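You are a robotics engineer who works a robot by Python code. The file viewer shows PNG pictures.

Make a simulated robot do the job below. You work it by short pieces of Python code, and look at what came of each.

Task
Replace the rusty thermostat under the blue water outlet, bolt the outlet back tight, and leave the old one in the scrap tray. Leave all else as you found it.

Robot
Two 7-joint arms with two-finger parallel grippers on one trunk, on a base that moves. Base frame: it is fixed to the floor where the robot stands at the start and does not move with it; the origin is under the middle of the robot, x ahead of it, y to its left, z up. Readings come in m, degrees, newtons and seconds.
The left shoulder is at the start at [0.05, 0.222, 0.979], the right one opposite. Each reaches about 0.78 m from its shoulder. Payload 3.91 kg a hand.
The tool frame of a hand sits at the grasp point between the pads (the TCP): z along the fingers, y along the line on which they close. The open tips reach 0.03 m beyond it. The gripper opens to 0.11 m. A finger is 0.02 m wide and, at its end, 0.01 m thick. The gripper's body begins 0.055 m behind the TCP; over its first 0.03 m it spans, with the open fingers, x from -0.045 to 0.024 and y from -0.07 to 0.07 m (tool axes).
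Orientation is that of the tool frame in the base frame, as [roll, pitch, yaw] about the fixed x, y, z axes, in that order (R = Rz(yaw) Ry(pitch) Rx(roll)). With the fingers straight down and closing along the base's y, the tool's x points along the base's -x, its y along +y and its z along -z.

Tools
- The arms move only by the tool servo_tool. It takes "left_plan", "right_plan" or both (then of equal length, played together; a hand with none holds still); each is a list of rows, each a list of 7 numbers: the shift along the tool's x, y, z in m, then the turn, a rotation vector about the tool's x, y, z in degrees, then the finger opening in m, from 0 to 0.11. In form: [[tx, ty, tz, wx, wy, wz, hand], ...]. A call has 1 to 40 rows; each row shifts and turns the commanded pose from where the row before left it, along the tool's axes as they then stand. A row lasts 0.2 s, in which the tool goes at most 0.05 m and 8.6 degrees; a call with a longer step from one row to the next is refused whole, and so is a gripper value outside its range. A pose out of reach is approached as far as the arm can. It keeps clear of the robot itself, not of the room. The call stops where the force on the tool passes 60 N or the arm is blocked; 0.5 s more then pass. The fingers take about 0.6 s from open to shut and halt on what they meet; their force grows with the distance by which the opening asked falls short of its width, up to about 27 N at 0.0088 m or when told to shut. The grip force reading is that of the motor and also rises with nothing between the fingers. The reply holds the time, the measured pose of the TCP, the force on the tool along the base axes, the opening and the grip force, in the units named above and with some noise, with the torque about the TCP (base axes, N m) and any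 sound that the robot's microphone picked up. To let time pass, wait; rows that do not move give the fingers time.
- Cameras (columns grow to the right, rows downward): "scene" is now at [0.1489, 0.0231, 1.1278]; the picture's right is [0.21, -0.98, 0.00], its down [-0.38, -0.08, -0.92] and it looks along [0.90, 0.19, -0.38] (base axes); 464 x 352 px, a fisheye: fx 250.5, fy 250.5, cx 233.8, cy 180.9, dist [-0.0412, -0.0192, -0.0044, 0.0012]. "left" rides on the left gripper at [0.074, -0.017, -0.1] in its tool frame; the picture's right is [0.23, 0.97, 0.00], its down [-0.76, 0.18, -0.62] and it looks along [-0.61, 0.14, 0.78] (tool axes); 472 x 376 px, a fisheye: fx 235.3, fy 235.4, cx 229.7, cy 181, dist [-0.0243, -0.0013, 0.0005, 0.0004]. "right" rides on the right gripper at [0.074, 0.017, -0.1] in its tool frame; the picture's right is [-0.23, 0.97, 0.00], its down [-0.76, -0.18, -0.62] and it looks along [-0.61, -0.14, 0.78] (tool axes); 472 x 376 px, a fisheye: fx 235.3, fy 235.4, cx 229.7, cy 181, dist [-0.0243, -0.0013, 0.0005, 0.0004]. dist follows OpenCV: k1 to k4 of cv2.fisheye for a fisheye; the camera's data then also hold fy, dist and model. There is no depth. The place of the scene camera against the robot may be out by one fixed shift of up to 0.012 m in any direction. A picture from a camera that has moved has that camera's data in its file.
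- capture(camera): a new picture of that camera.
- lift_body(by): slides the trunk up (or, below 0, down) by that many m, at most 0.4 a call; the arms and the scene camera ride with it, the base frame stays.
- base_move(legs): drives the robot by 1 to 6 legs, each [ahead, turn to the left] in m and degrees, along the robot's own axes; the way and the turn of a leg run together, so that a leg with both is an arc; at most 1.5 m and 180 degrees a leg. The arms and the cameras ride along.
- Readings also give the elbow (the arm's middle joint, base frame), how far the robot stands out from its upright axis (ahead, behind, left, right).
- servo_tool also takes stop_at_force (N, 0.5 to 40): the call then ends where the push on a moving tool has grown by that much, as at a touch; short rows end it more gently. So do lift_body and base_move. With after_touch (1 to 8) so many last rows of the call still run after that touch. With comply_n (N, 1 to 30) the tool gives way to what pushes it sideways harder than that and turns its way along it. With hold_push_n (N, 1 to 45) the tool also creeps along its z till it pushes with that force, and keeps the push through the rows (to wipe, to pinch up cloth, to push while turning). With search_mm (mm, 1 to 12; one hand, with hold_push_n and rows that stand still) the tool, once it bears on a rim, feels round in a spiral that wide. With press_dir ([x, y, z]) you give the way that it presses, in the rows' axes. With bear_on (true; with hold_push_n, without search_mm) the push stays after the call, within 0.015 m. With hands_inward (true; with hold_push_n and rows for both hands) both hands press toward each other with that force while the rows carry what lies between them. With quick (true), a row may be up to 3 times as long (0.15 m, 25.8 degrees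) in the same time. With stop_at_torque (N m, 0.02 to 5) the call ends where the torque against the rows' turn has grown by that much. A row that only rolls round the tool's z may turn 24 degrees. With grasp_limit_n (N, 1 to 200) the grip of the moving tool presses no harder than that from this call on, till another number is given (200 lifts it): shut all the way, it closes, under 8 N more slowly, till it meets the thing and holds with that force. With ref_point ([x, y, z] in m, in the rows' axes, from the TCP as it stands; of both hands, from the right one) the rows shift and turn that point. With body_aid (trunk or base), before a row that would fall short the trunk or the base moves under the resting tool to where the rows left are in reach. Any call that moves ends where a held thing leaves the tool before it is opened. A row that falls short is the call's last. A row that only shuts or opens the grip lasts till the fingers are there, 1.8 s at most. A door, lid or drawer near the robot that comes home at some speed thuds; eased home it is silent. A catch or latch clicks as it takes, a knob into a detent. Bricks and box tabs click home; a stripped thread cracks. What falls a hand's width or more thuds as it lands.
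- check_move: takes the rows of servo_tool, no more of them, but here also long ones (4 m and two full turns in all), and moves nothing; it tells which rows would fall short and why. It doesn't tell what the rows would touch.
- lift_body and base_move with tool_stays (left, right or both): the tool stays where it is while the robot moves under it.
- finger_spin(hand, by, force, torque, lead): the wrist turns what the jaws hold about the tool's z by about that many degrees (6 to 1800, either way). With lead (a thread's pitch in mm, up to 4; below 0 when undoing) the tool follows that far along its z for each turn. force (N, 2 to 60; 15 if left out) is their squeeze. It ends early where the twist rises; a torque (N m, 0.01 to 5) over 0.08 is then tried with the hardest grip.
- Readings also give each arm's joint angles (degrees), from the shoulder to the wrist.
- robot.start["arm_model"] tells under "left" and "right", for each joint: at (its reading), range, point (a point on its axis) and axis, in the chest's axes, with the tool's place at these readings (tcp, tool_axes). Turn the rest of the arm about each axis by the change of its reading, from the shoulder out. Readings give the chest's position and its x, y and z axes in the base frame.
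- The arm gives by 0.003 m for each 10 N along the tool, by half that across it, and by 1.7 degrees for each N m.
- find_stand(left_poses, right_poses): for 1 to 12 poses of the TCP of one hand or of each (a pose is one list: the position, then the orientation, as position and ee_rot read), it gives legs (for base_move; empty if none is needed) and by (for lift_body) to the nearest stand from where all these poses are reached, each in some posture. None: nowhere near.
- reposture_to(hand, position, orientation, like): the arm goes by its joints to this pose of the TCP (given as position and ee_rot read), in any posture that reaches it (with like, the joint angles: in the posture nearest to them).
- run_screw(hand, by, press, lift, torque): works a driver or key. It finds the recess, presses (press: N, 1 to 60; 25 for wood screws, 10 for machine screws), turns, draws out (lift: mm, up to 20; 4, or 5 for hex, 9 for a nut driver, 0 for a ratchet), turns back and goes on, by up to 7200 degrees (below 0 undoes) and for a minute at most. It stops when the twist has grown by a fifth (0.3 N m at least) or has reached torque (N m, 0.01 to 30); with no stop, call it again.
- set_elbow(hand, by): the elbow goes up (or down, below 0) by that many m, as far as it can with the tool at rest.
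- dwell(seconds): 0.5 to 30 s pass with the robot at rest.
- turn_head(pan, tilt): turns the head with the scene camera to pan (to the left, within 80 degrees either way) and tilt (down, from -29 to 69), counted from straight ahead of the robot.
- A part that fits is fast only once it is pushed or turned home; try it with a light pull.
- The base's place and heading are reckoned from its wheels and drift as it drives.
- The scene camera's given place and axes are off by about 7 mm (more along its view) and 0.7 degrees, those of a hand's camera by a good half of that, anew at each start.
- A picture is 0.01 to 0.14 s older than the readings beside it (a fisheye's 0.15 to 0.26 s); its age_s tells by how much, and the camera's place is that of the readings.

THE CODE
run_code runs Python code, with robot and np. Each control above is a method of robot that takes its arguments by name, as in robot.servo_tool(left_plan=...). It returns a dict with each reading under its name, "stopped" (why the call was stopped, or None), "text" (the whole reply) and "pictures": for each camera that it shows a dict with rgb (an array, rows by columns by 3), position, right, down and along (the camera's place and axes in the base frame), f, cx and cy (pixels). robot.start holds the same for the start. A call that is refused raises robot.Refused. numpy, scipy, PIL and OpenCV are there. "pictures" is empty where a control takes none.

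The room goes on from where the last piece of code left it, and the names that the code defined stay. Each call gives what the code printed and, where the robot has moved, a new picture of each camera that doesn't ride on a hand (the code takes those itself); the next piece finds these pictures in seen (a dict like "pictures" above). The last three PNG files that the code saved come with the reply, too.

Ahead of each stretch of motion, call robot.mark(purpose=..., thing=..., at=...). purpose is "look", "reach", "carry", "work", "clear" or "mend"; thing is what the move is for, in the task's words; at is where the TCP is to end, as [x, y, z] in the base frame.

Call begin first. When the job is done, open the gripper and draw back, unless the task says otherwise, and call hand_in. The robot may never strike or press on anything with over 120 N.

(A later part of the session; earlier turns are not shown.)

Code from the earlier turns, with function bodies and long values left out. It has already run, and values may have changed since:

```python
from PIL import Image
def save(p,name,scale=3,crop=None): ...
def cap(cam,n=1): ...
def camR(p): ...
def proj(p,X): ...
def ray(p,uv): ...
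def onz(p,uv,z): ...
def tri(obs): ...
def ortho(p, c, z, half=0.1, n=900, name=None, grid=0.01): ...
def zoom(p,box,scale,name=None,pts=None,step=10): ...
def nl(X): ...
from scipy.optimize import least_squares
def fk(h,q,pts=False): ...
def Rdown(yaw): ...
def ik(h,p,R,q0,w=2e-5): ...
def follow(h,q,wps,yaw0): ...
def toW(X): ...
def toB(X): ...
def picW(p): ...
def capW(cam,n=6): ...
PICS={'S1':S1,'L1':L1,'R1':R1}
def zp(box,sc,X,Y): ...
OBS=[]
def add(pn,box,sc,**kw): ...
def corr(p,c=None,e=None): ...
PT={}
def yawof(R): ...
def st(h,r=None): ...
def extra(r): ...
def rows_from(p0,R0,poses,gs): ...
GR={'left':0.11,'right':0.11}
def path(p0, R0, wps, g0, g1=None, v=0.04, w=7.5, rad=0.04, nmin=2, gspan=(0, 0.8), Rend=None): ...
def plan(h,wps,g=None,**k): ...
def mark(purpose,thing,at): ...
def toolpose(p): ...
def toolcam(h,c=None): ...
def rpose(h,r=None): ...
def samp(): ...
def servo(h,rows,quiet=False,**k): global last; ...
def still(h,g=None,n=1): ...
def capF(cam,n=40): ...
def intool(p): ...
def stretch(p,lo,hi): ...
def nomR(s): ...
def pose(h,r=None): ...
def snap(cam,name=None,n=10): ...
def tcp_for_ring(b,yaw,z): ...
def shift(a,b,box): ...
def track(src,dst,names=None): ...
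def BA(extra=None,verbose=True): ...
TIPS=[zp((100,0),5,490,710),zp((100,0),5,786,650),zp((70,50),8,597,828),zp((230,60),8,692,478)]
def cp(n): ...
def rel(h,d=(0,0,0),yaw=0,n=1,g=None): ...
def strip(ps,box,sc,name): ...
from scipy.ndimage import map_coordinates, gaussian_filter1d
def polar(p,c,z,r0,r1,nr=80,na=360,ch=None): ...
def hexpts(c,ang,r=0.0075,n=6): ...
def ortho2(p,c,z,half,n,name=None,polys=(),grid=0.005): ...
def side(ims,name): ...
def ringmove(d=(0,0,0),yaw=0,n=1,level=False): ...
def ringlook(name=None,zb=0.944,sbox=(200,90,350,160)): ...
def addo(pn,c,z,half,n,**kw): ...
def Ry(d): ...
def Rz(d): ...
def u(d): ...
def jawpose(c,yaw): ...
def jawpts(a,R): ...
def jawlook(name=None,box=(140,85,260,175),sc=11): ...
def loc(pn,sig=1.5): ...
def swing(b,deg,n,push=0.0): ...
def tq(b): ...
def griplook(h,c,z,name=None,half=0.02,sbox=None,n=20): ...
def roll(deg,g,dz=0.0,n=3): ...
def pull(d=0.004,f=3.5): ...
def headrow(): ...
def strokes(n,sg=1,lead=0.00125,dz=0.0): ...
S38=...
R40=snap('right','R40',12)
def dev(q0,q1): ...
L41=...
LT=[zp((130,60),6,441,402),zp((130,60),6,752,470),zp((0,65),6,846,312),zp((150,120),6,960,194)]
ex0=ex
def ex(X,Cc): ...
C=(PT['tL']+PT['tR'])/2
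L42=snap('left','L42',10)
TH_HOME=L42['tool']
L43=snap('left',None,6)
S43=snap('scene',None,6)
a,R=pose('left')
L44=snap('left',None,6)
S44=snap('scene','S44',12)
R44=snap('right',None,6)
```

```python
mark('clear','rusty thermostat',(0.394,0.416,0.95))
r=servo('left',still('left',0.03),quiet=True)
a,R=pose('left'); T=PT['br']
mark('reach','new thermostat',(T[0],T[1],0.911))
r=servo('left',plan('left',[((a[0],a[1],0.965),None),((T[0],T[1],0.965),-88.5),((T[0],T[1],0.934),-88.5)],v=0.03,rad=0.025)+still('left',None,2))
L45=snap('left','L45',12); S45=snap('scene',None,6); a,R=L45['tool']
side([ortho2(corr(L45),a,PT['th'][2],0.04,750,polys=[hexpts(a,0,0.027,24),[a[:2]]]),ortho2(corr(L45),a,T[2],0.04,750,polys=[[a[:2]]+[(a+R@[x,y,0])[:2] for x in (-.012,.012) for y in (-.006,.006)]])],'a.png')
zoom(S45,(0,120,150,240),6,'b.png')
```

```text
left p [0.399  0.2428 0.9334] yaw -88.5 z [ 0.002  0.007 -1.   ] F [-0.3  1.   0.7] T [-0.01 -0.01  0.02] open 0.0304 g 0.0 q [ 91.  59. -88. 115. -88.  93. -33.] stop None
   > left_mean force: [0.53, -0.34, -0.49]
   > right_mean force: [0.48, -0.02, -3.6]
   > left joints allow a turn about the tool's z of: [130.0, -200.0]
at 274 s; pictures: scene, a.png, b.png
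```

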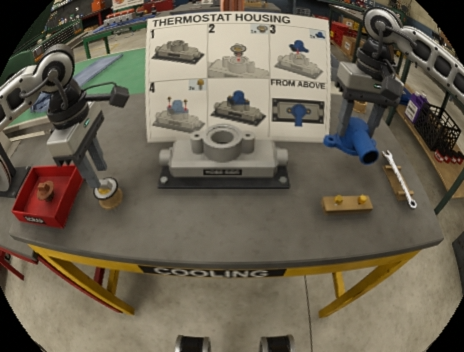

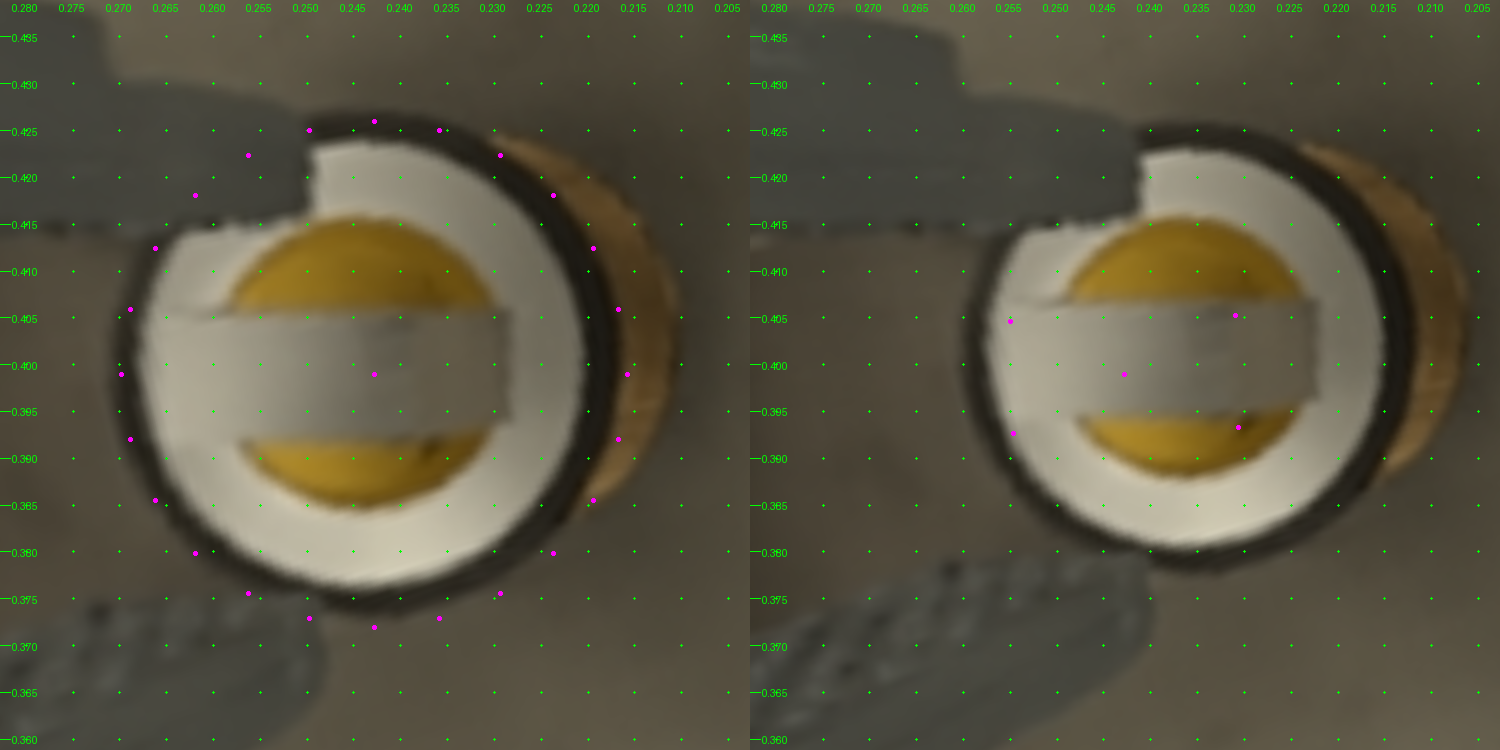

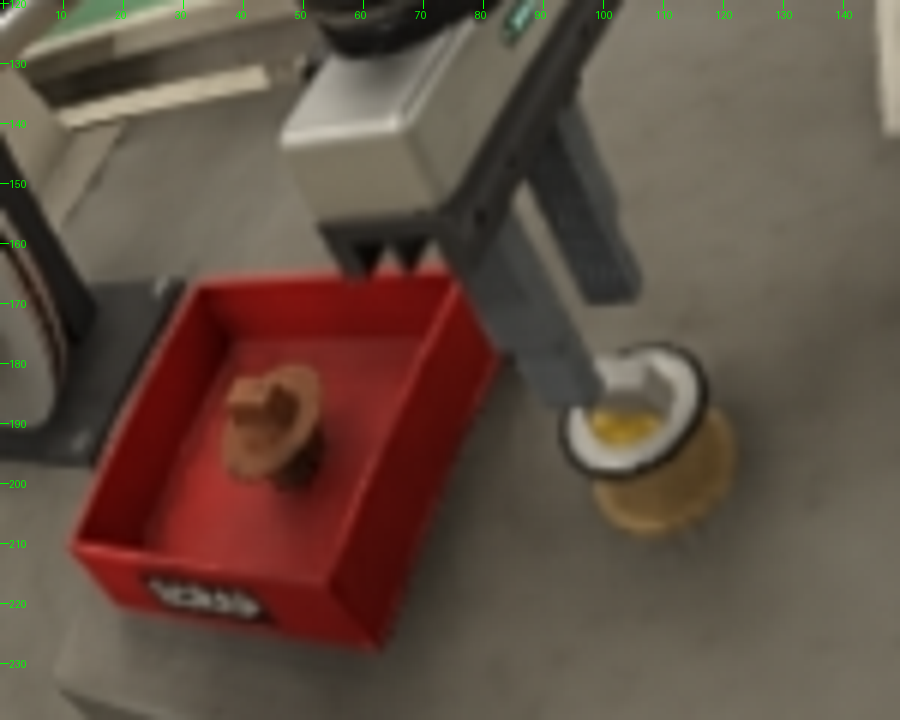

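```python
r=servo('left',rel('left',(0.0011,0.0007,-0.009),n=2)+rel('left',(0,0,-0.0138),n=4),stop_at_force=4)
r=servo('left',still('left',0.0,2))
L46=snap('left',None,6)
mark('carry','new thermostat',TH_HOME[0])
a,R=pose('left'); H=TH_HOME[0]
r=servo('left',plan('left',[((a[0],a[1],0.975),None),((0.45,0.11,1.022),-89.5),((H[0],H[1],1.022),-90.2),((H[0],H[1],1.003),-90.2)],v=0.026,rad=0.025)+still('left',None,2))
L47=snap('left','L47',12); S47=snap('scene',None,8); a,R=L47['tool']
side([zoom(L42,(150,50,310,210),3),zoom(L46,(150,50,310,210),3),zoom(L47,(150,50,310,210),3)],'b.png')
side([ortho2(corr(L47),a,C[2],0.06,900,polys=[hexpts(a,0,0.0352,24),hexpts(a+PT['tR']-C,0,0.0045,12),hexpts(a+PT['tL']-C,0,0.0045,12)]),zoom(S47,(185,80,260,165),8)],'a.png')
```

```text
left p [0.4006 0.2442 0.9119] yaw -88.6 z [ 0.003  0.006 -1.   ] F [ 0.6 -0.5  0.1] T [-0.01 -0.01 -0.01] open 0.0304 g 0.0 q [ 89.  59. -89. 115. -91.  90. -33.] stop None
   > left joints allow a turn about the tool's z of: [130.0, -200.0]
left p [0.4    0.2437 0.9129] yaw -88.5 z [ 0.006 -0.003 -1.   ] F [0.8 0.9 0.3] T [ 0.03  0.01 -0.04] open 0.0115 g 12.3 q [ 89.  60. -89. 115. -91.  90. -33.] stop None
   > left_mean force: [-0.06, -0.07, 0.44]
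   > right_mean force: [0.18, -0.2, -3.53]
   > left joints allow a turn about the tool's z of: [130.0, -200.0]
left p [0.479  0.0214 0.9994] yaw -90.5 z [-0.005  0.006 -1.   ] F [-0.7 -0.2 -0.8] T [0.01 0.01 0.  ] open 0.0114 g 15.8 q [ 98.  13. -86.  77. -83.  98. -26.] stop None
   > left_mean force: [-0.34, 0.03, -1.03]
   > right_mean force: [-0.08, 0.15, -3.74]
   > left joints allow a turn about the tool's z of: [140.0, -200.0]
at 281 s; pictures: scene, b.png, a.png
```

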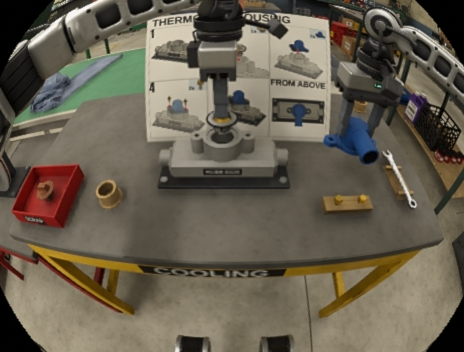

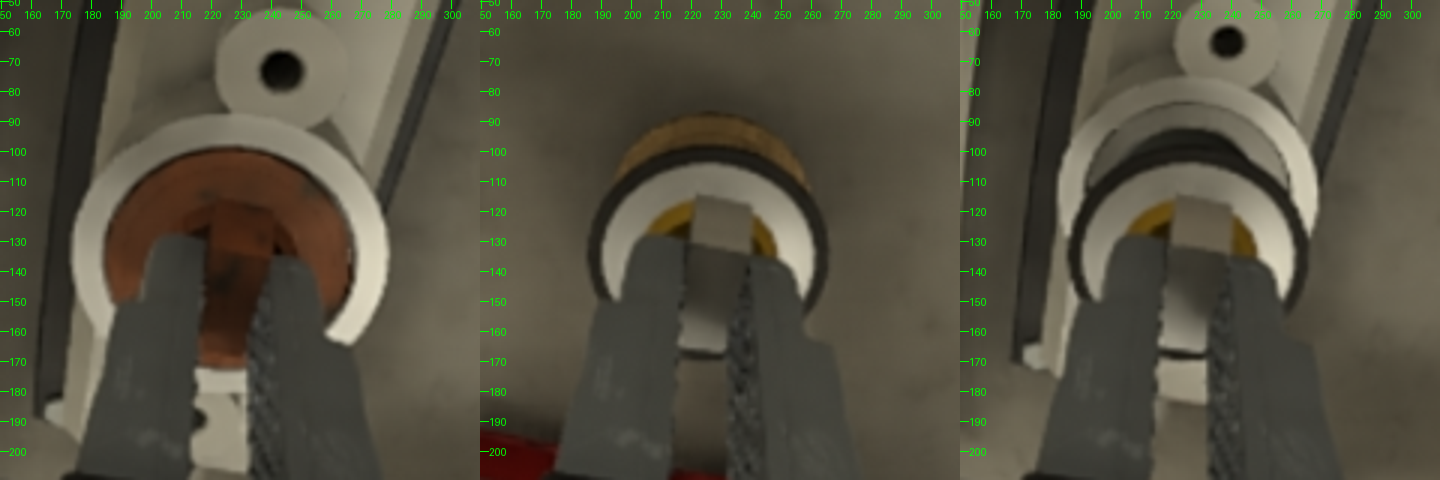

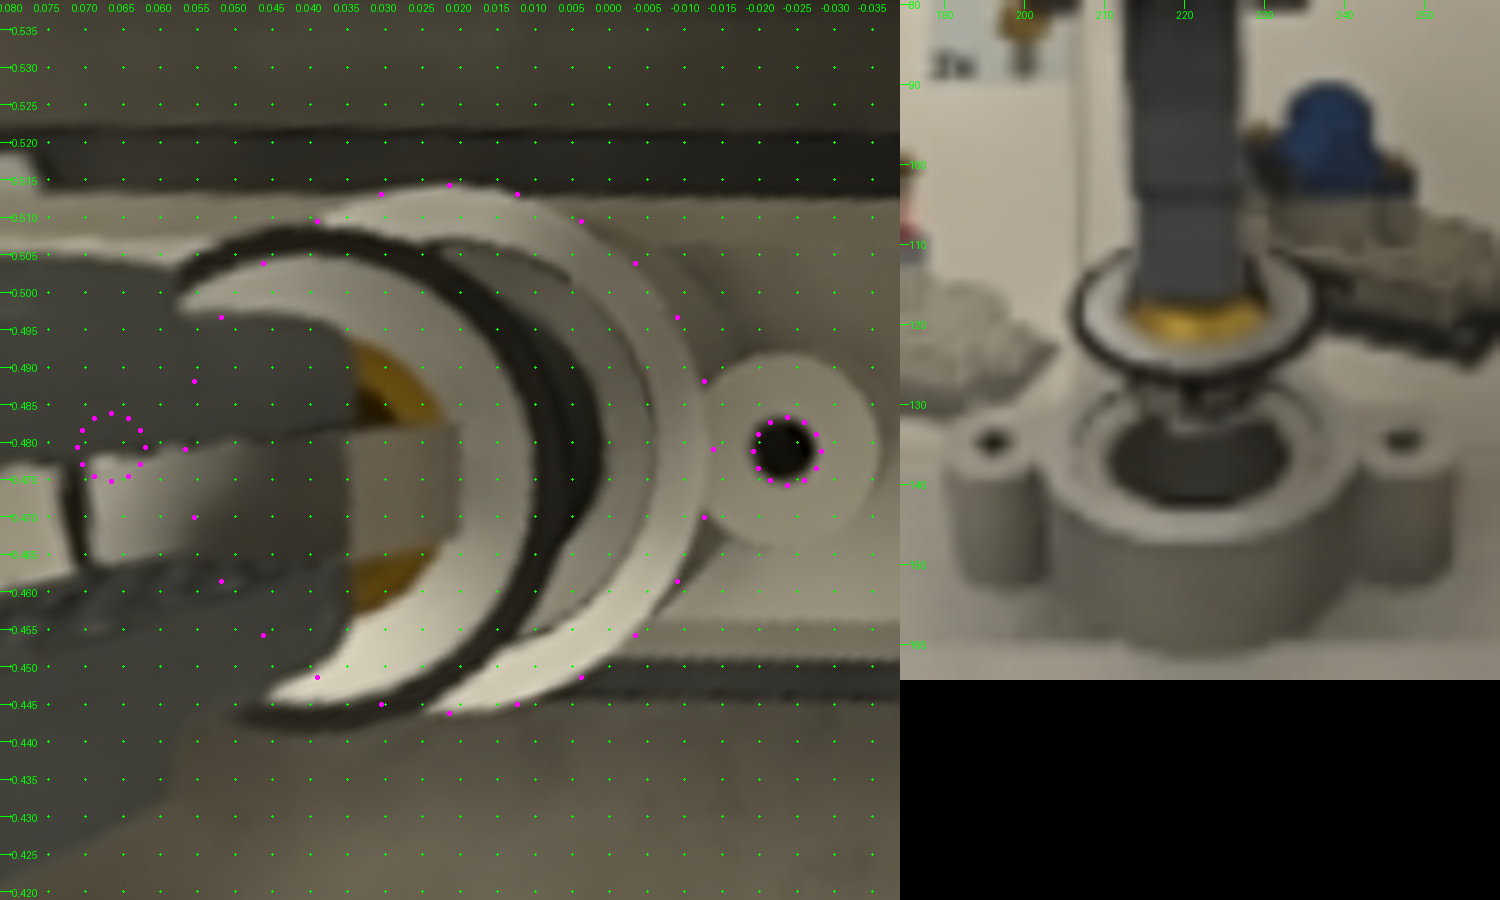

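```python
a,R=pose('left')
r=servo('left',plan('left',[(a+[0.0002,0.0008,-0.029],-90.2)],v=0.01)+still('left',None,2),stop_at_force=4)
L48=snap('left','L48',12); S48=snap('scene',None,8); a,R=L48['tool']
def circfit(p,c,z,r0,r1,angs,sign):
    c=np.array(c[:2],float)
    for it in range(3):
        rr,P=polar(p,c,z,r0,r1,80,360); g=sign*np.gradient(P.mean(2),axis=0); G=np.clip(g,0,None)**4; e=(G*rr[:,None]).sum(0)/(G.sum(0)+1e-12)
        A=np.array(angs)%360; th=np.radians(A); M=np.c_[np.cos(th),np.sin(th),np.ones(len(A))]
        s=least_squares(lambda x:(M@x-e[A])/0.0002,np.r_[0,0,e[A].mean()],loss='soft_l1',x_scale=0.001).x; c+=s[:2]
    return c,s[2]
ang=np.arange(-175,-5)
for p in (L42,L48):
    a,R=p['tool']; print('hand',a,'housing',circfit(corr(p),a,C[2],0.025,0.031,ang,1))
for dz in (0.036,0.037): print('thermo',circfit(corr(L48),a,a[2]-dz,0.0215,0.026,np.arange(-190,10),-1))
print('ref radius',circfit(corr(L45),PT['th'],PT['th'][2],0.0215,0.026,np.arange(-250,5),-1))
side([zoom(L48,(150,50,310,210),5),zoom(S48,(185,80,260,165),8)],'a.png')
```

```text
left p [0.4799 0.0236 0.9715] yaw -89.9 z [ 0.004 -0.005 -1.   ] F [-0.2  0.2 -1.5] T [-0.02  0.01  0.  ] open 0.0114 g 15.5 q [ 96.  14. -87.  80. -86.  95. -24.] stop None
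   > left_mean force: [0.56, 0.03, -0.25]
   > right_mean force: [-0.25, 0.06, -3.31]
   > left joints allow a turn about the tool's z of: [140.0, -200.0]
hand [0.4791 0.0232 0.9617] housing (array([0.479 , 0.0233]), np.float64(0.028338549727290087))
hand [0.4799 0.0236 0.9715] housing (array([0.4798, 0.0232]), np.float64(0.02820659610182112))
thermo (array([0.4804, 0.0227]), np.float64(0.02345518969767657))
thermo (array([0.4803, 0.0232]), np.float64(0.02362396249516846))
ref radius (array([0.4001, 0.2442]), np.float64(0.023659458378624345))
at 283 s; pictures: scene, a.png
```

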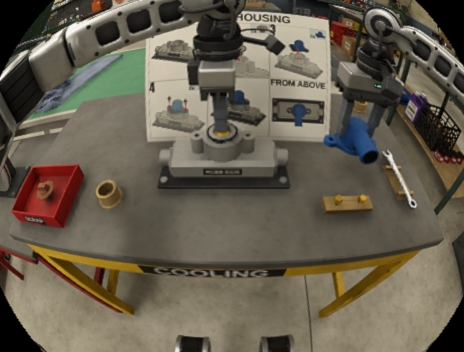

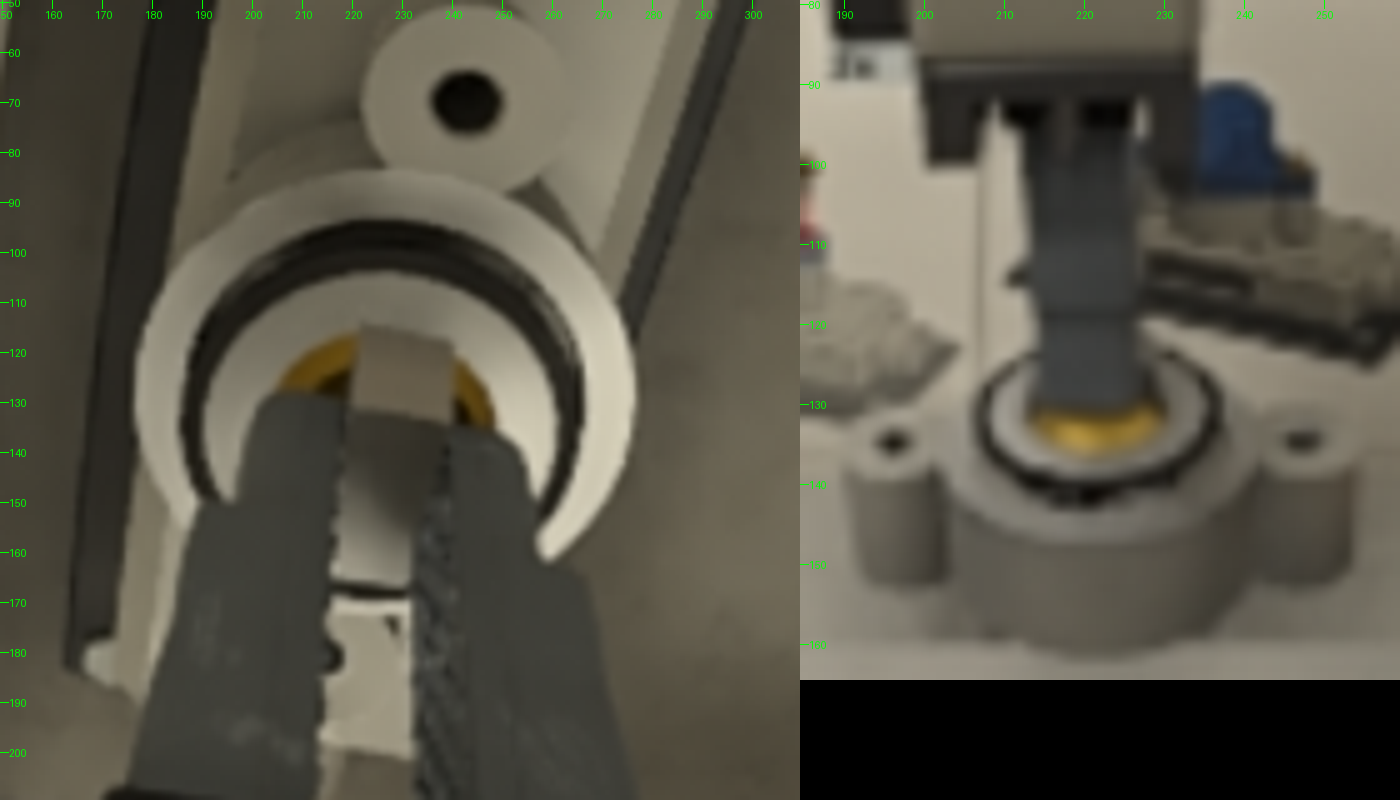

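```python
r=servo('left',rel('left',(-0.0004,0,-0.003),n=2)+rel('left',(0,0,-0.012),n=9),stop_at_force=6)
last=robot.dwell(seconds=0.5); st('left')
L49=snap('left',None,12); S49=snap('scene',None,8); a,R=L49['tool']
print('housing',circfit(corr(L49),a,C[2],0.0255,0.031,ang,1),'thermo',circfit(corr(L49),a,C[2],0.0215,0.026,np.arange(-190,10),-1))
side([zoom(L49,(150,50,310,210),5),zoom(S49,(185,80,260,165),8)],'a.png')
```

```text
left p [0.4787 0.0231 0.9628] yaw -90.0 z [ 0.005 -0.005 -1.   ] F [0.8 0.2 0.7] T [-0.01 -0.06  0.  ] open 0.0114 g 16.0 q [ 95.  14. -88.  80. -86.  94. -24.] stop stopped in row 10 (left hand): the force on the tool changed by as much as was asked; the commanded pose now lies on the row's line, as far along as the tool got
   > left joints allow a turn about the tool's z of: [140.0, -200.0]
   > stopped in row 10 (left hand): the force on the tool changed by as much as was asked; the commanded pose now lies on the row's line, as far along as the tool got
left p [0.4787 0.0231 0.9628] yaw -90.0 z [ 0.004 -0.006 -1.   ] F [1.1 0.3 0.6] T [ 0.   -0.05  0.  ] open 0.0114 g 16.1 q [ 95.  14. -88.  80. -86.  94. -24.] stop None
housing (array([0.4788, 0.0232]), np.float64(0.02810177043277576)) thermo (array([0.4789, 0.0229]), np.float64(0.023693318066901038))
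at 286 s; pictures: scene, a.png
```

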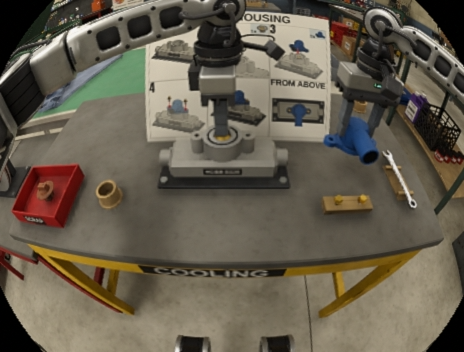

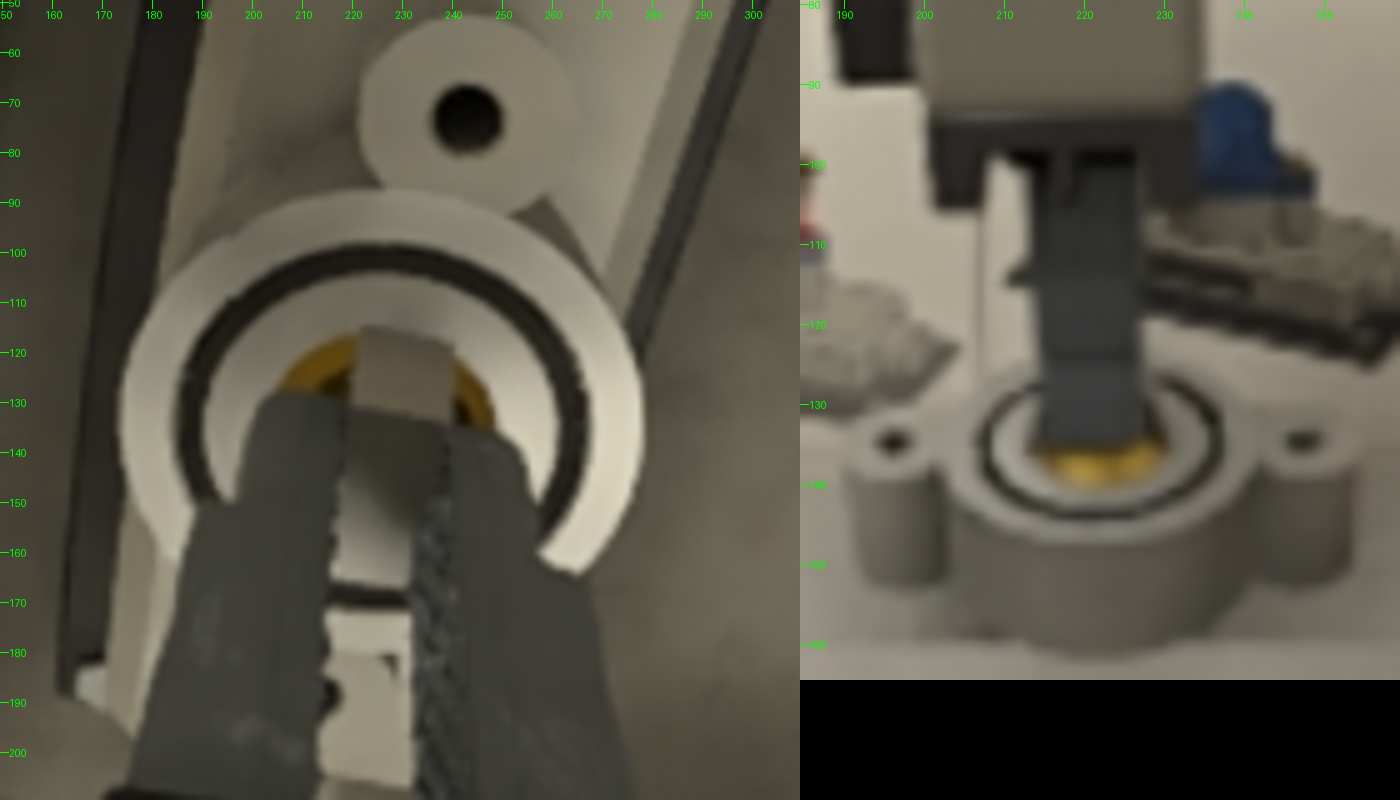

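```python
mark('clear','new thermostat',(0.38,0.37,1.12))
r=servo('left',still('left',0.028),quiet=True)
a,R=pose('left')
r=servo('left',plan('left',[(a+[0,0,0.03],None)],v=0.02),quiet=True)
L50=snap('left',None,8)
a,R=pose('left')
lp=plan('left',[(a+[0,0,0.03],None),((0.38,0.37,1.12),-130)],g=0.08,gspan=(0.3,1),v=0.04,rad=0.02)
H=np.r_[C[:2],1.006]
rp=plan('right',[((0.475,-0.12,1.025),None),(H+[0,0,0.022],179.7),(H,179.7)],v=0.024,rad=0.018)+still('right',None,2)
n=max(len(lp),len(rp)); lp+=[[0,0,0,0,0,0,0.08]]*(n-len(lp)); rp+=still('right',None,n-len(rp))
mark('carry','blue water outlet',np.r_[C[:2],0.9785])
last=r=robot.servo_tool(left_plan=lp,right_plan=rp); GR['left']=0.08; st('left'); st('right'); extra(r)
R50=snap('right','R50',16); S50=snap('scene','S50',10)
zoom(R50,(60,0,420,240),4,'a.png'); side([zoom(L50,(150,50,310,210),4),zoom(S50,(180,75,265,165),8)],'b.png')
```

```text
left p [0.3811 0.371  1.1193] yaw -130.0 z [ 0.005  0.001 -1.   ] F [0.5 0.2 0.2] T [-0.   -0.01  0.02] open 0.0783 g 0.0 q [128.  68. -98.  98. -72. 115. -98.] stop None
right p [0.479  0.0224 1.0044] yaw 179.7 z [ 0.002  0.    -1.   ] F [ 0.   0.3 -2.9] T [ 0.04 -0.05 -0.02] open 0.0499 g 16.4 q [ 100.    5.  -86.   70.  -83.   98. -114.] stop None
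   > left_mean force: [0.14, 0.12, -0.1]
   > right_mean force: [-0.09, -0.44, -3.38]
   > left joints allow a turn about the tool's z of: [70.0, -270.0]
   > right joints allow a turn about the tool's z of: [290.0, -50.0]
at 291 s; pictures: scene, a.png, b.png
```

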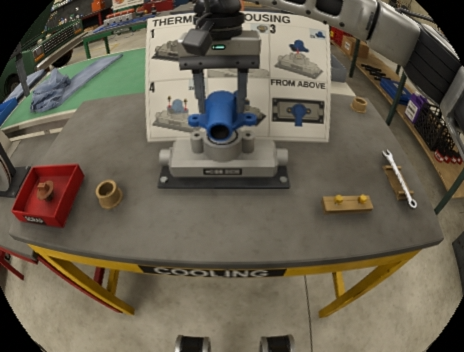

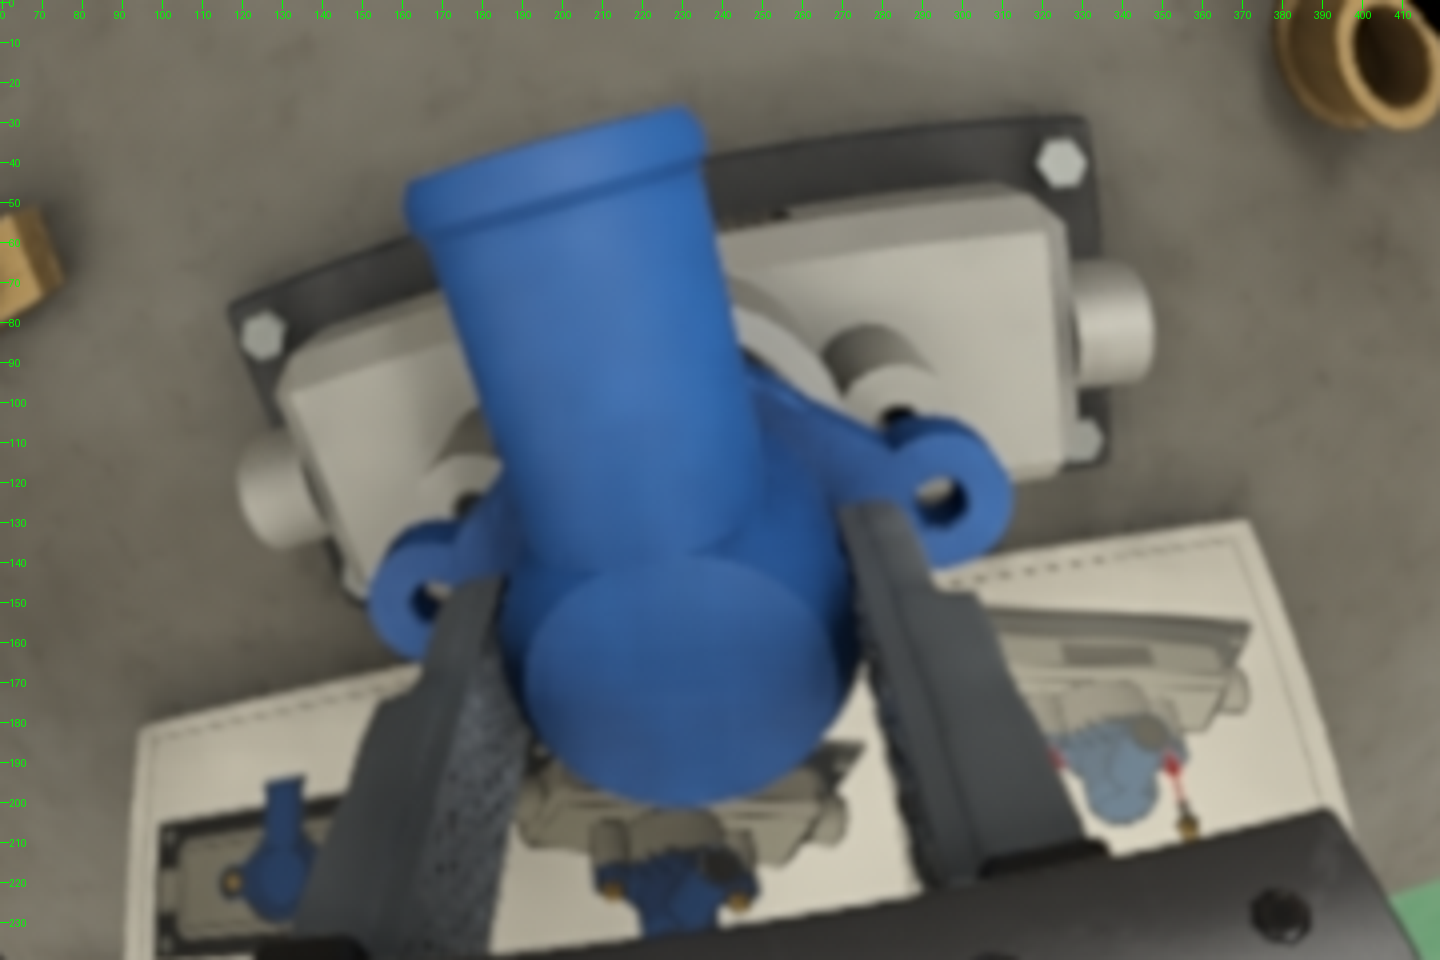

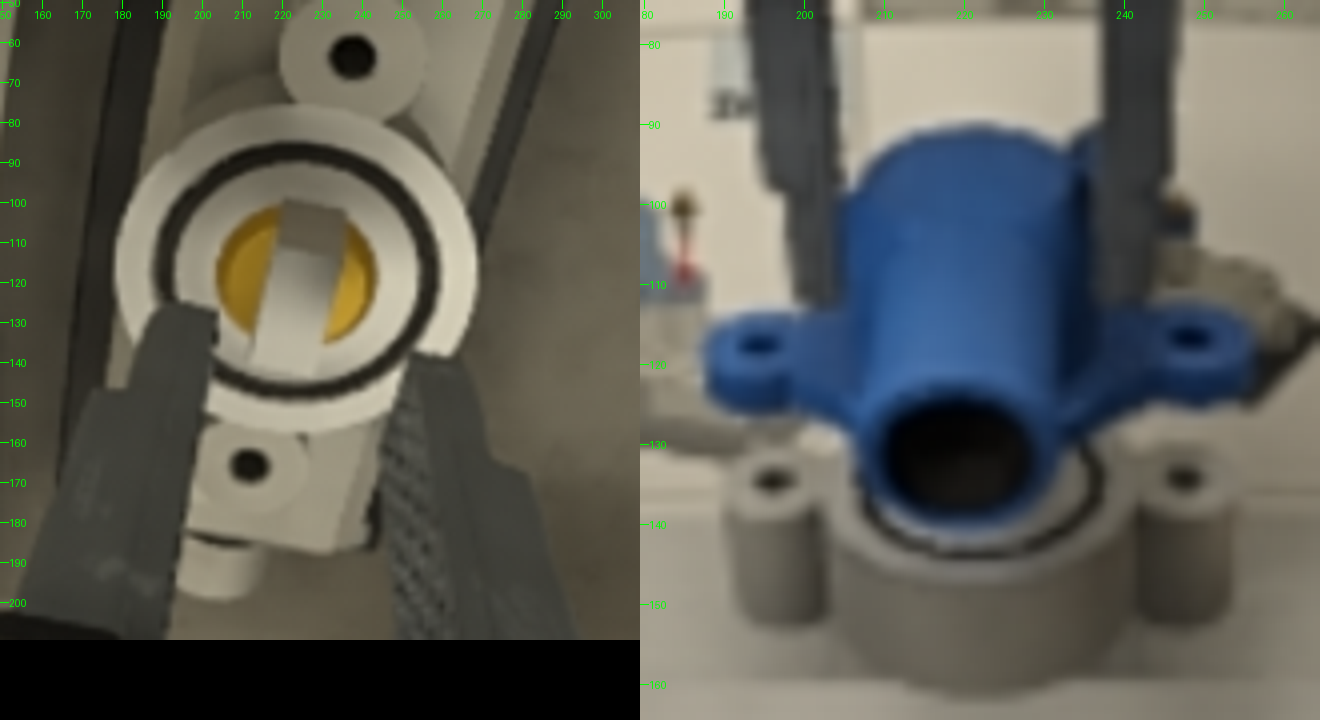

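```python
def patch(p,c,z,half,n=121):
    t=np.linspace(-half,half,n); XX,YY=np.meshgrid(c[0]+t,c[1]+t,indexing='ij')
    uv=proj(p,np.stack([XX.ravel(),YY.ravel(),np.full(n*n,z)],1))
    return XX,YY,np.stack([map_coordinates(p['flt'][...,k],[uv[:,1],uv[:,0]],order=1,mode='nearest').reshape(n,n) for k in range(3)],-1)
from scipy.ndimage import label
def screw(pn,k):
    q=corr(PICS[pn]); XX,YY,P=patch(q,PT[k],PT[k][2],0.012); g=P.mean(2); th=(np.median(g[50:71,50:71])+np.percentile(g,25))/2
    lb,_=label(g>th); m=lb==lb[60,60]; area=m.sum()*0.04
    if lb[60,60]>0 and 100<area<175:
        OBS[:]=[o for o in OBS if not(o[0]==pn and o[1]==k)]; OBS.append((pn,k,proj(q,[XX[m].mean(),YY[m].mean(),PT[k][2]])[0]))
    else: print('skip',pn,k,area)
def earfit(q,c,z,angs,r0=0.003,r1=0.0062):
    c=np.array(c[:2],float)
    for it in range(4):
        rr,P=polar(q,c,z,r0,r1,60,360); g=np.gradient(P[...,2]-P[...,0],axis=0); G=np.clip(g,0,None)**4; e=(G*rr[:,None]).sum(0)/(G.sum(0)+1e-12)
        A=np.array(angs)%360; th=np.radians(A); M=np.c_[np.cos(th),np.sin(th),np.ones(len(A))]
        s=least_squares(lambda x:np.r_[(M@x-e[A])/0.0002,(x[2]-0.0046)/0.00002],np.r_[0,0,0.0046],x_scale=0.001).x; c+=s[:2]
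    return c,s[2]
for pn in ('R38','R39','R50'):
    screw(pn,'pFL'); screw(pn,'pFR')
add('R38',(60,40),4,postR=(145,561),postL=(1240,356)); add('R39',(60,0),4,postR=(107,774),postL=(1283,561)); add('R50',(60,0),4,postR=(137,729),postL=(1250,518))
P38,P39,P50=loc('R38'),loc('R39'),loc('R50')
ZE=0.9355
for pn,P_,dz in (('R38',P38,0),('R39',P39,0),('R50',P50,P50[0][2]-P39[0][2])):
    print(pn,P_[0],'%.2f'%yawof(P_[1]),earfit(cp(pn),PT['bL'],ZE+dz,np.arange(360)),earfit(cp(pn),PT['bR'],ZE+dz,np.arange(360) if pn=='R38' else np.arange(120,350)))
print(PT['tL'],PT['tR'])
ims=[]
for pn,dz in (('R38',0),('R39',0),('R50',P50[0][2]-P39[0][2])):
    o=Image.new('RGB',(480,960))
    for j,k in enumerate(('tL','tR')): o.paste(ortho2(cp(pn),PT[k],ZE+dz,0.016,480,polys=[hexpts(PT[k],0,0.0047,12),hexpts(PT[k],0,0.013,12)]),(0,480*j))
    ims.append(o)
side(ims,'a.png')
```

```text
R38 shift W mm [ 0.1 -0.2  0.2] [ 0.02  0.05 -0.06] res 0.29
R39 shift W mm [ 0.7 -0.  -1.7] [-0.   -0.   -0.07] res 0.41
R50 shift W mm [ 0.6 -0.5 -1. ] [ 0.   -0.01 -0.01] res 0.32
R38 [0.4779 0.0217 1.0101] 179.79 (array([0.4793, 0.0675]), np.float64(0.004433555304853089)) (array([ 0.4789, -0.0225]), np.float64(0.0043582895910115145))
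R39 [0.4786 0.0237 0.9768] 179.77 (array([0.4788, 0.0691]), np.float64(0.004406992184056977)) (array([ 0.4784, -0.0211]), np.float64(0.004280175160777309))
R50 [0.4796 0.0219 1.0034] 179.71 (array([0.4796, 0.0673]), np.float64(0.004429517123493284)) (array([ 0.4796, -0.0227]), np.float64(0.004388984126824255))
[0.4793 0.0677 0.9257] [ 0.4787 -0.0226  0.9258]
at 291 s; pictures: a.png
```

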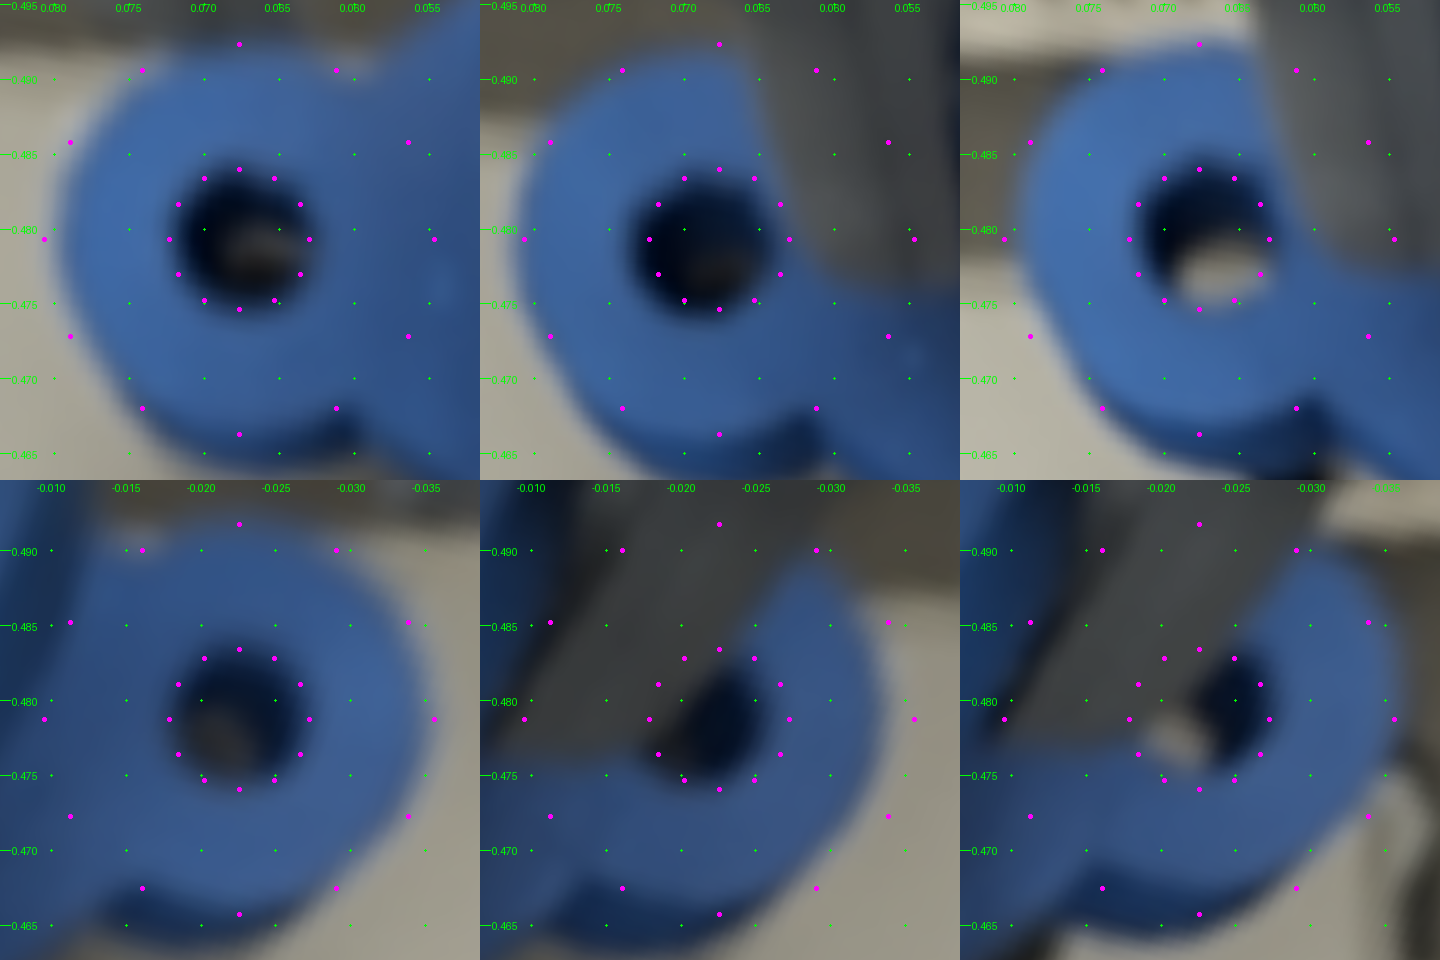

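```python
def outlook(pn,ref='R39'):
    p=snap('right',pn,16); screw(pn,'pFL'); screw(pn,'pFR'); track(ref,pn,['postR','postL']); P_=loc(pn); dz=P_[0][2]-P39[0][2]
    print(pn,P_[0],'%.2f'%yawof(P_[1]),'dz %.4f'%dz,earfit(cp(pn),PT['bL'],ZE+dz,np.arange(360))[0],earfit(cp(pn),PT['bR'],ZE+dz,np.arange(120,350))[0]); return p
r=servo('right',rel('right',(-0.0004,0.0002,-0.0225),n=6)+still('right',None,2),stop_at_force=4)
R51=outlook('R51')
```

```text
right p [0.4774 0.0226 0.9821] yaw 179.7 z [ 0.003 -0.    -1.   ] F [-0.8 -0.2 -2.6] T [-0.   -0.06 -0.01] open 0.0499 g 16.0 q [  97.    6.  -87.   72.  -84.   96. -113.] stop None
   > left_mean force: [-0.04, 0.18, -0.08]
   > right_mean force: [-0.3, 0.24, -3.79]
   > right joints allow a turn about the tool's z of: [290.0, -50.0]
R51 shift W mm [ 0.8  0.3 -1. ] [-0.01  0.01 -0.07] res 0.43
R51 [0.4782 0.0229 0.9812] 179.76 dz 0.0044 [0.4784 0.0682] [ 0.4782 -0.0221]
at 293 s; pictures: scene
```

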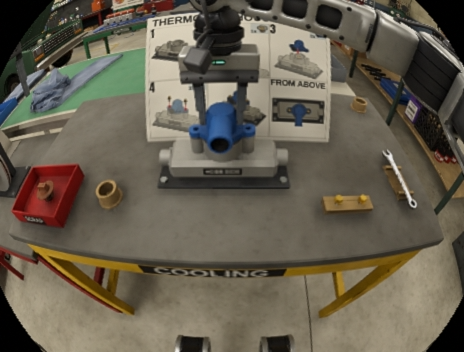

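```python
r=servo('right',rel('right',(0.0008,-0.00055,-0.002),n=2)+rel('right',(0,0,-0.006),n=8),stop_at_force=4)
last=robot.dwell(seconds=0.5); st('right'); extra(last)
R52=outlook('R52'); S52=snap('scene',None,8)
side([zoom(S38,(180,85,265,165),8),zoom(S52,(180,85,265,165),8)],'b.png')
```

```text
right p [0.4785 0.0221 0.9784] yaw 179.7 z [ 0.  0. -1.] F [-0.4 -0.3 -1.2] T [0.01 0.01 0.02] open 0.0499 g 16.6 q [  97.    6.  -87.   72.  -84.   95. -113.] stop stopped in row 10 (right hand): the force on the tool changed by as much as was asked; the commanded pose now lies on the row's line, as far along as the tool got
   > right joints allow a turn about the tool's z of: [290.0, -50.0]
   > stopped in row 10 (right hand): the force on the tool changed by as much as was asked; the commanded pose now lies on the row's line, as far along as the tool got
right p [0.4786 0.0221 0.9784] yaw 179.7 z [ 0.001  0.    -1.   ] F [ 0.4  0.1 -2.4] T [ 0.06 -0.02  0.02] open 0.0499 g 16.1 q [  97.    6.  -87.   72.  -84.   95. -113.] stop None
   > left_mean force: [0.15, -0.18, -0.14]
   > right_mean force: [-0.62, 0.35, -2.41]
R52 shift W mm [ 0.3 -0.  -1.6] [-0.    0.03 -0.1 ] res 0.42
R52 [0.4789 0.0221 0.9768] 179.77 dz -0.0000 [0.479  0.0673] [ 0.4789 -0.0227]
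at 296 s; pictures: scene, b.png
```

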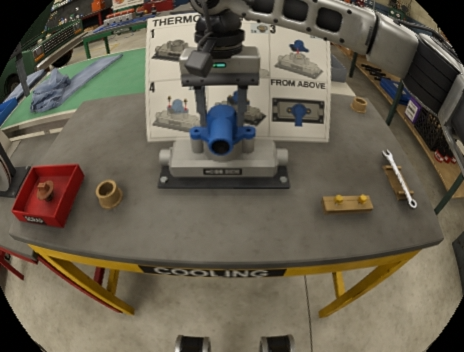

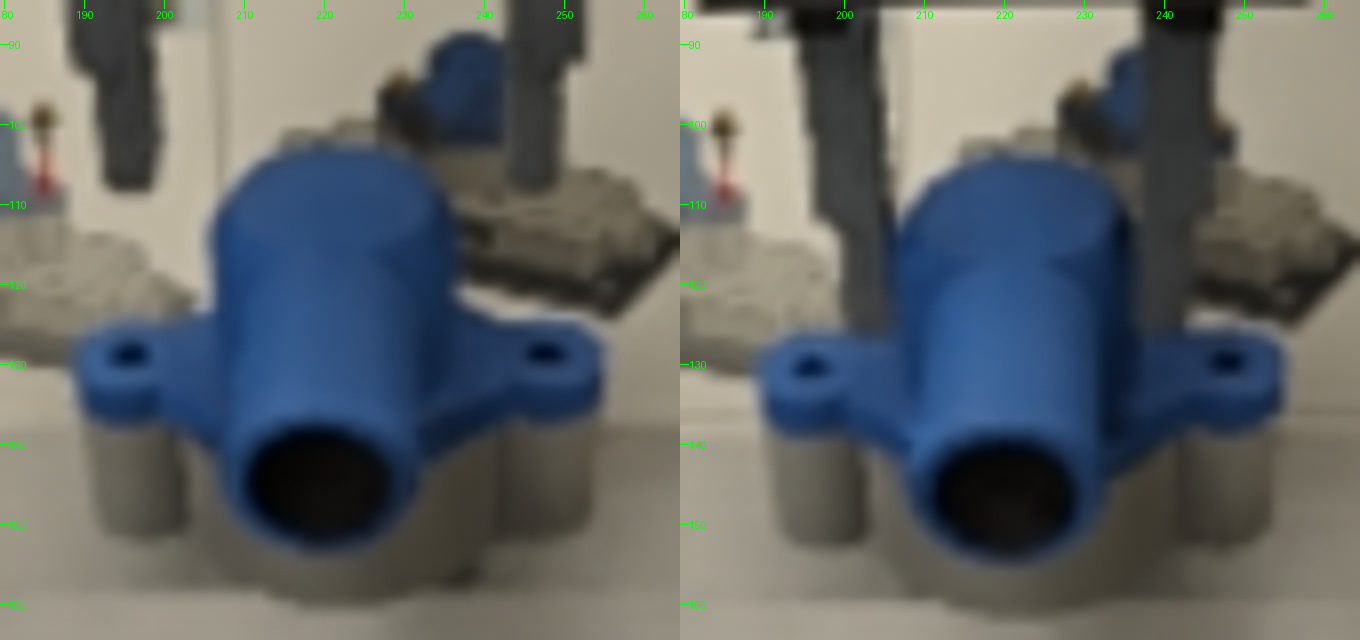

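```python
mark('clear','blue water outlet',np.r_[C[:2],1.02])
r=servo('right',still('right',0.066),quiet=True)
R53=outlook('R53')
a,R=pose('right'); tg=np.r_[PT['h1'][:2],0.912]
mark('reach','left bolt of the outlet',np.r_[PT['h1'][:2],0.896])
r=servo('right',plan('right',[(a+[0,0,0.055],None),((0.44,-0.08,1.025),155),(tg+[0,0,0.04],120),(tg,120)],g=0.022,gspan=(0.3,0.8),v=0.035,rad=0.02)+still('right',0.022,2))
R54,S54=griplook('right',PT['h1']+[0,0,0.016],0.8738,'R54')
zoom(S54,(180,85,265,165),8,'c.png')
```

```text
R53 shift W mm [ 0.3 -0.2 -1.9] [ 0.    0.01 -0.11] res 0.46
R53 [0.4789 0.022  0.9769] 179.77 dz 0.0001 [0.4786 0.0671] [ 0.4796 -0.0226]
right p [ 0.3792 -0.1819  0.9124] yaw 120.3 z [ 0.001 -0.005 -1.   ] F [ 0.3 -0.4  0.5] T [ 0.02 -0.02  0.02] open 0.0231 g 0.0 q [ 92.  51. -92. 119. -89.  89. -52.] stop None
   > left_mean force: [-0.31, -0.49, -0.1]
   > right_mean force: [0.2, 0.22, -0.4]
   > right joints allow a turn about the tool's z of: [220.0, -120.0]
axis at z [ 0.3792 -0.1821  0.8738] yaw 120.3
at 299 s; pictures: scene, a.png, b.png, c.png
```

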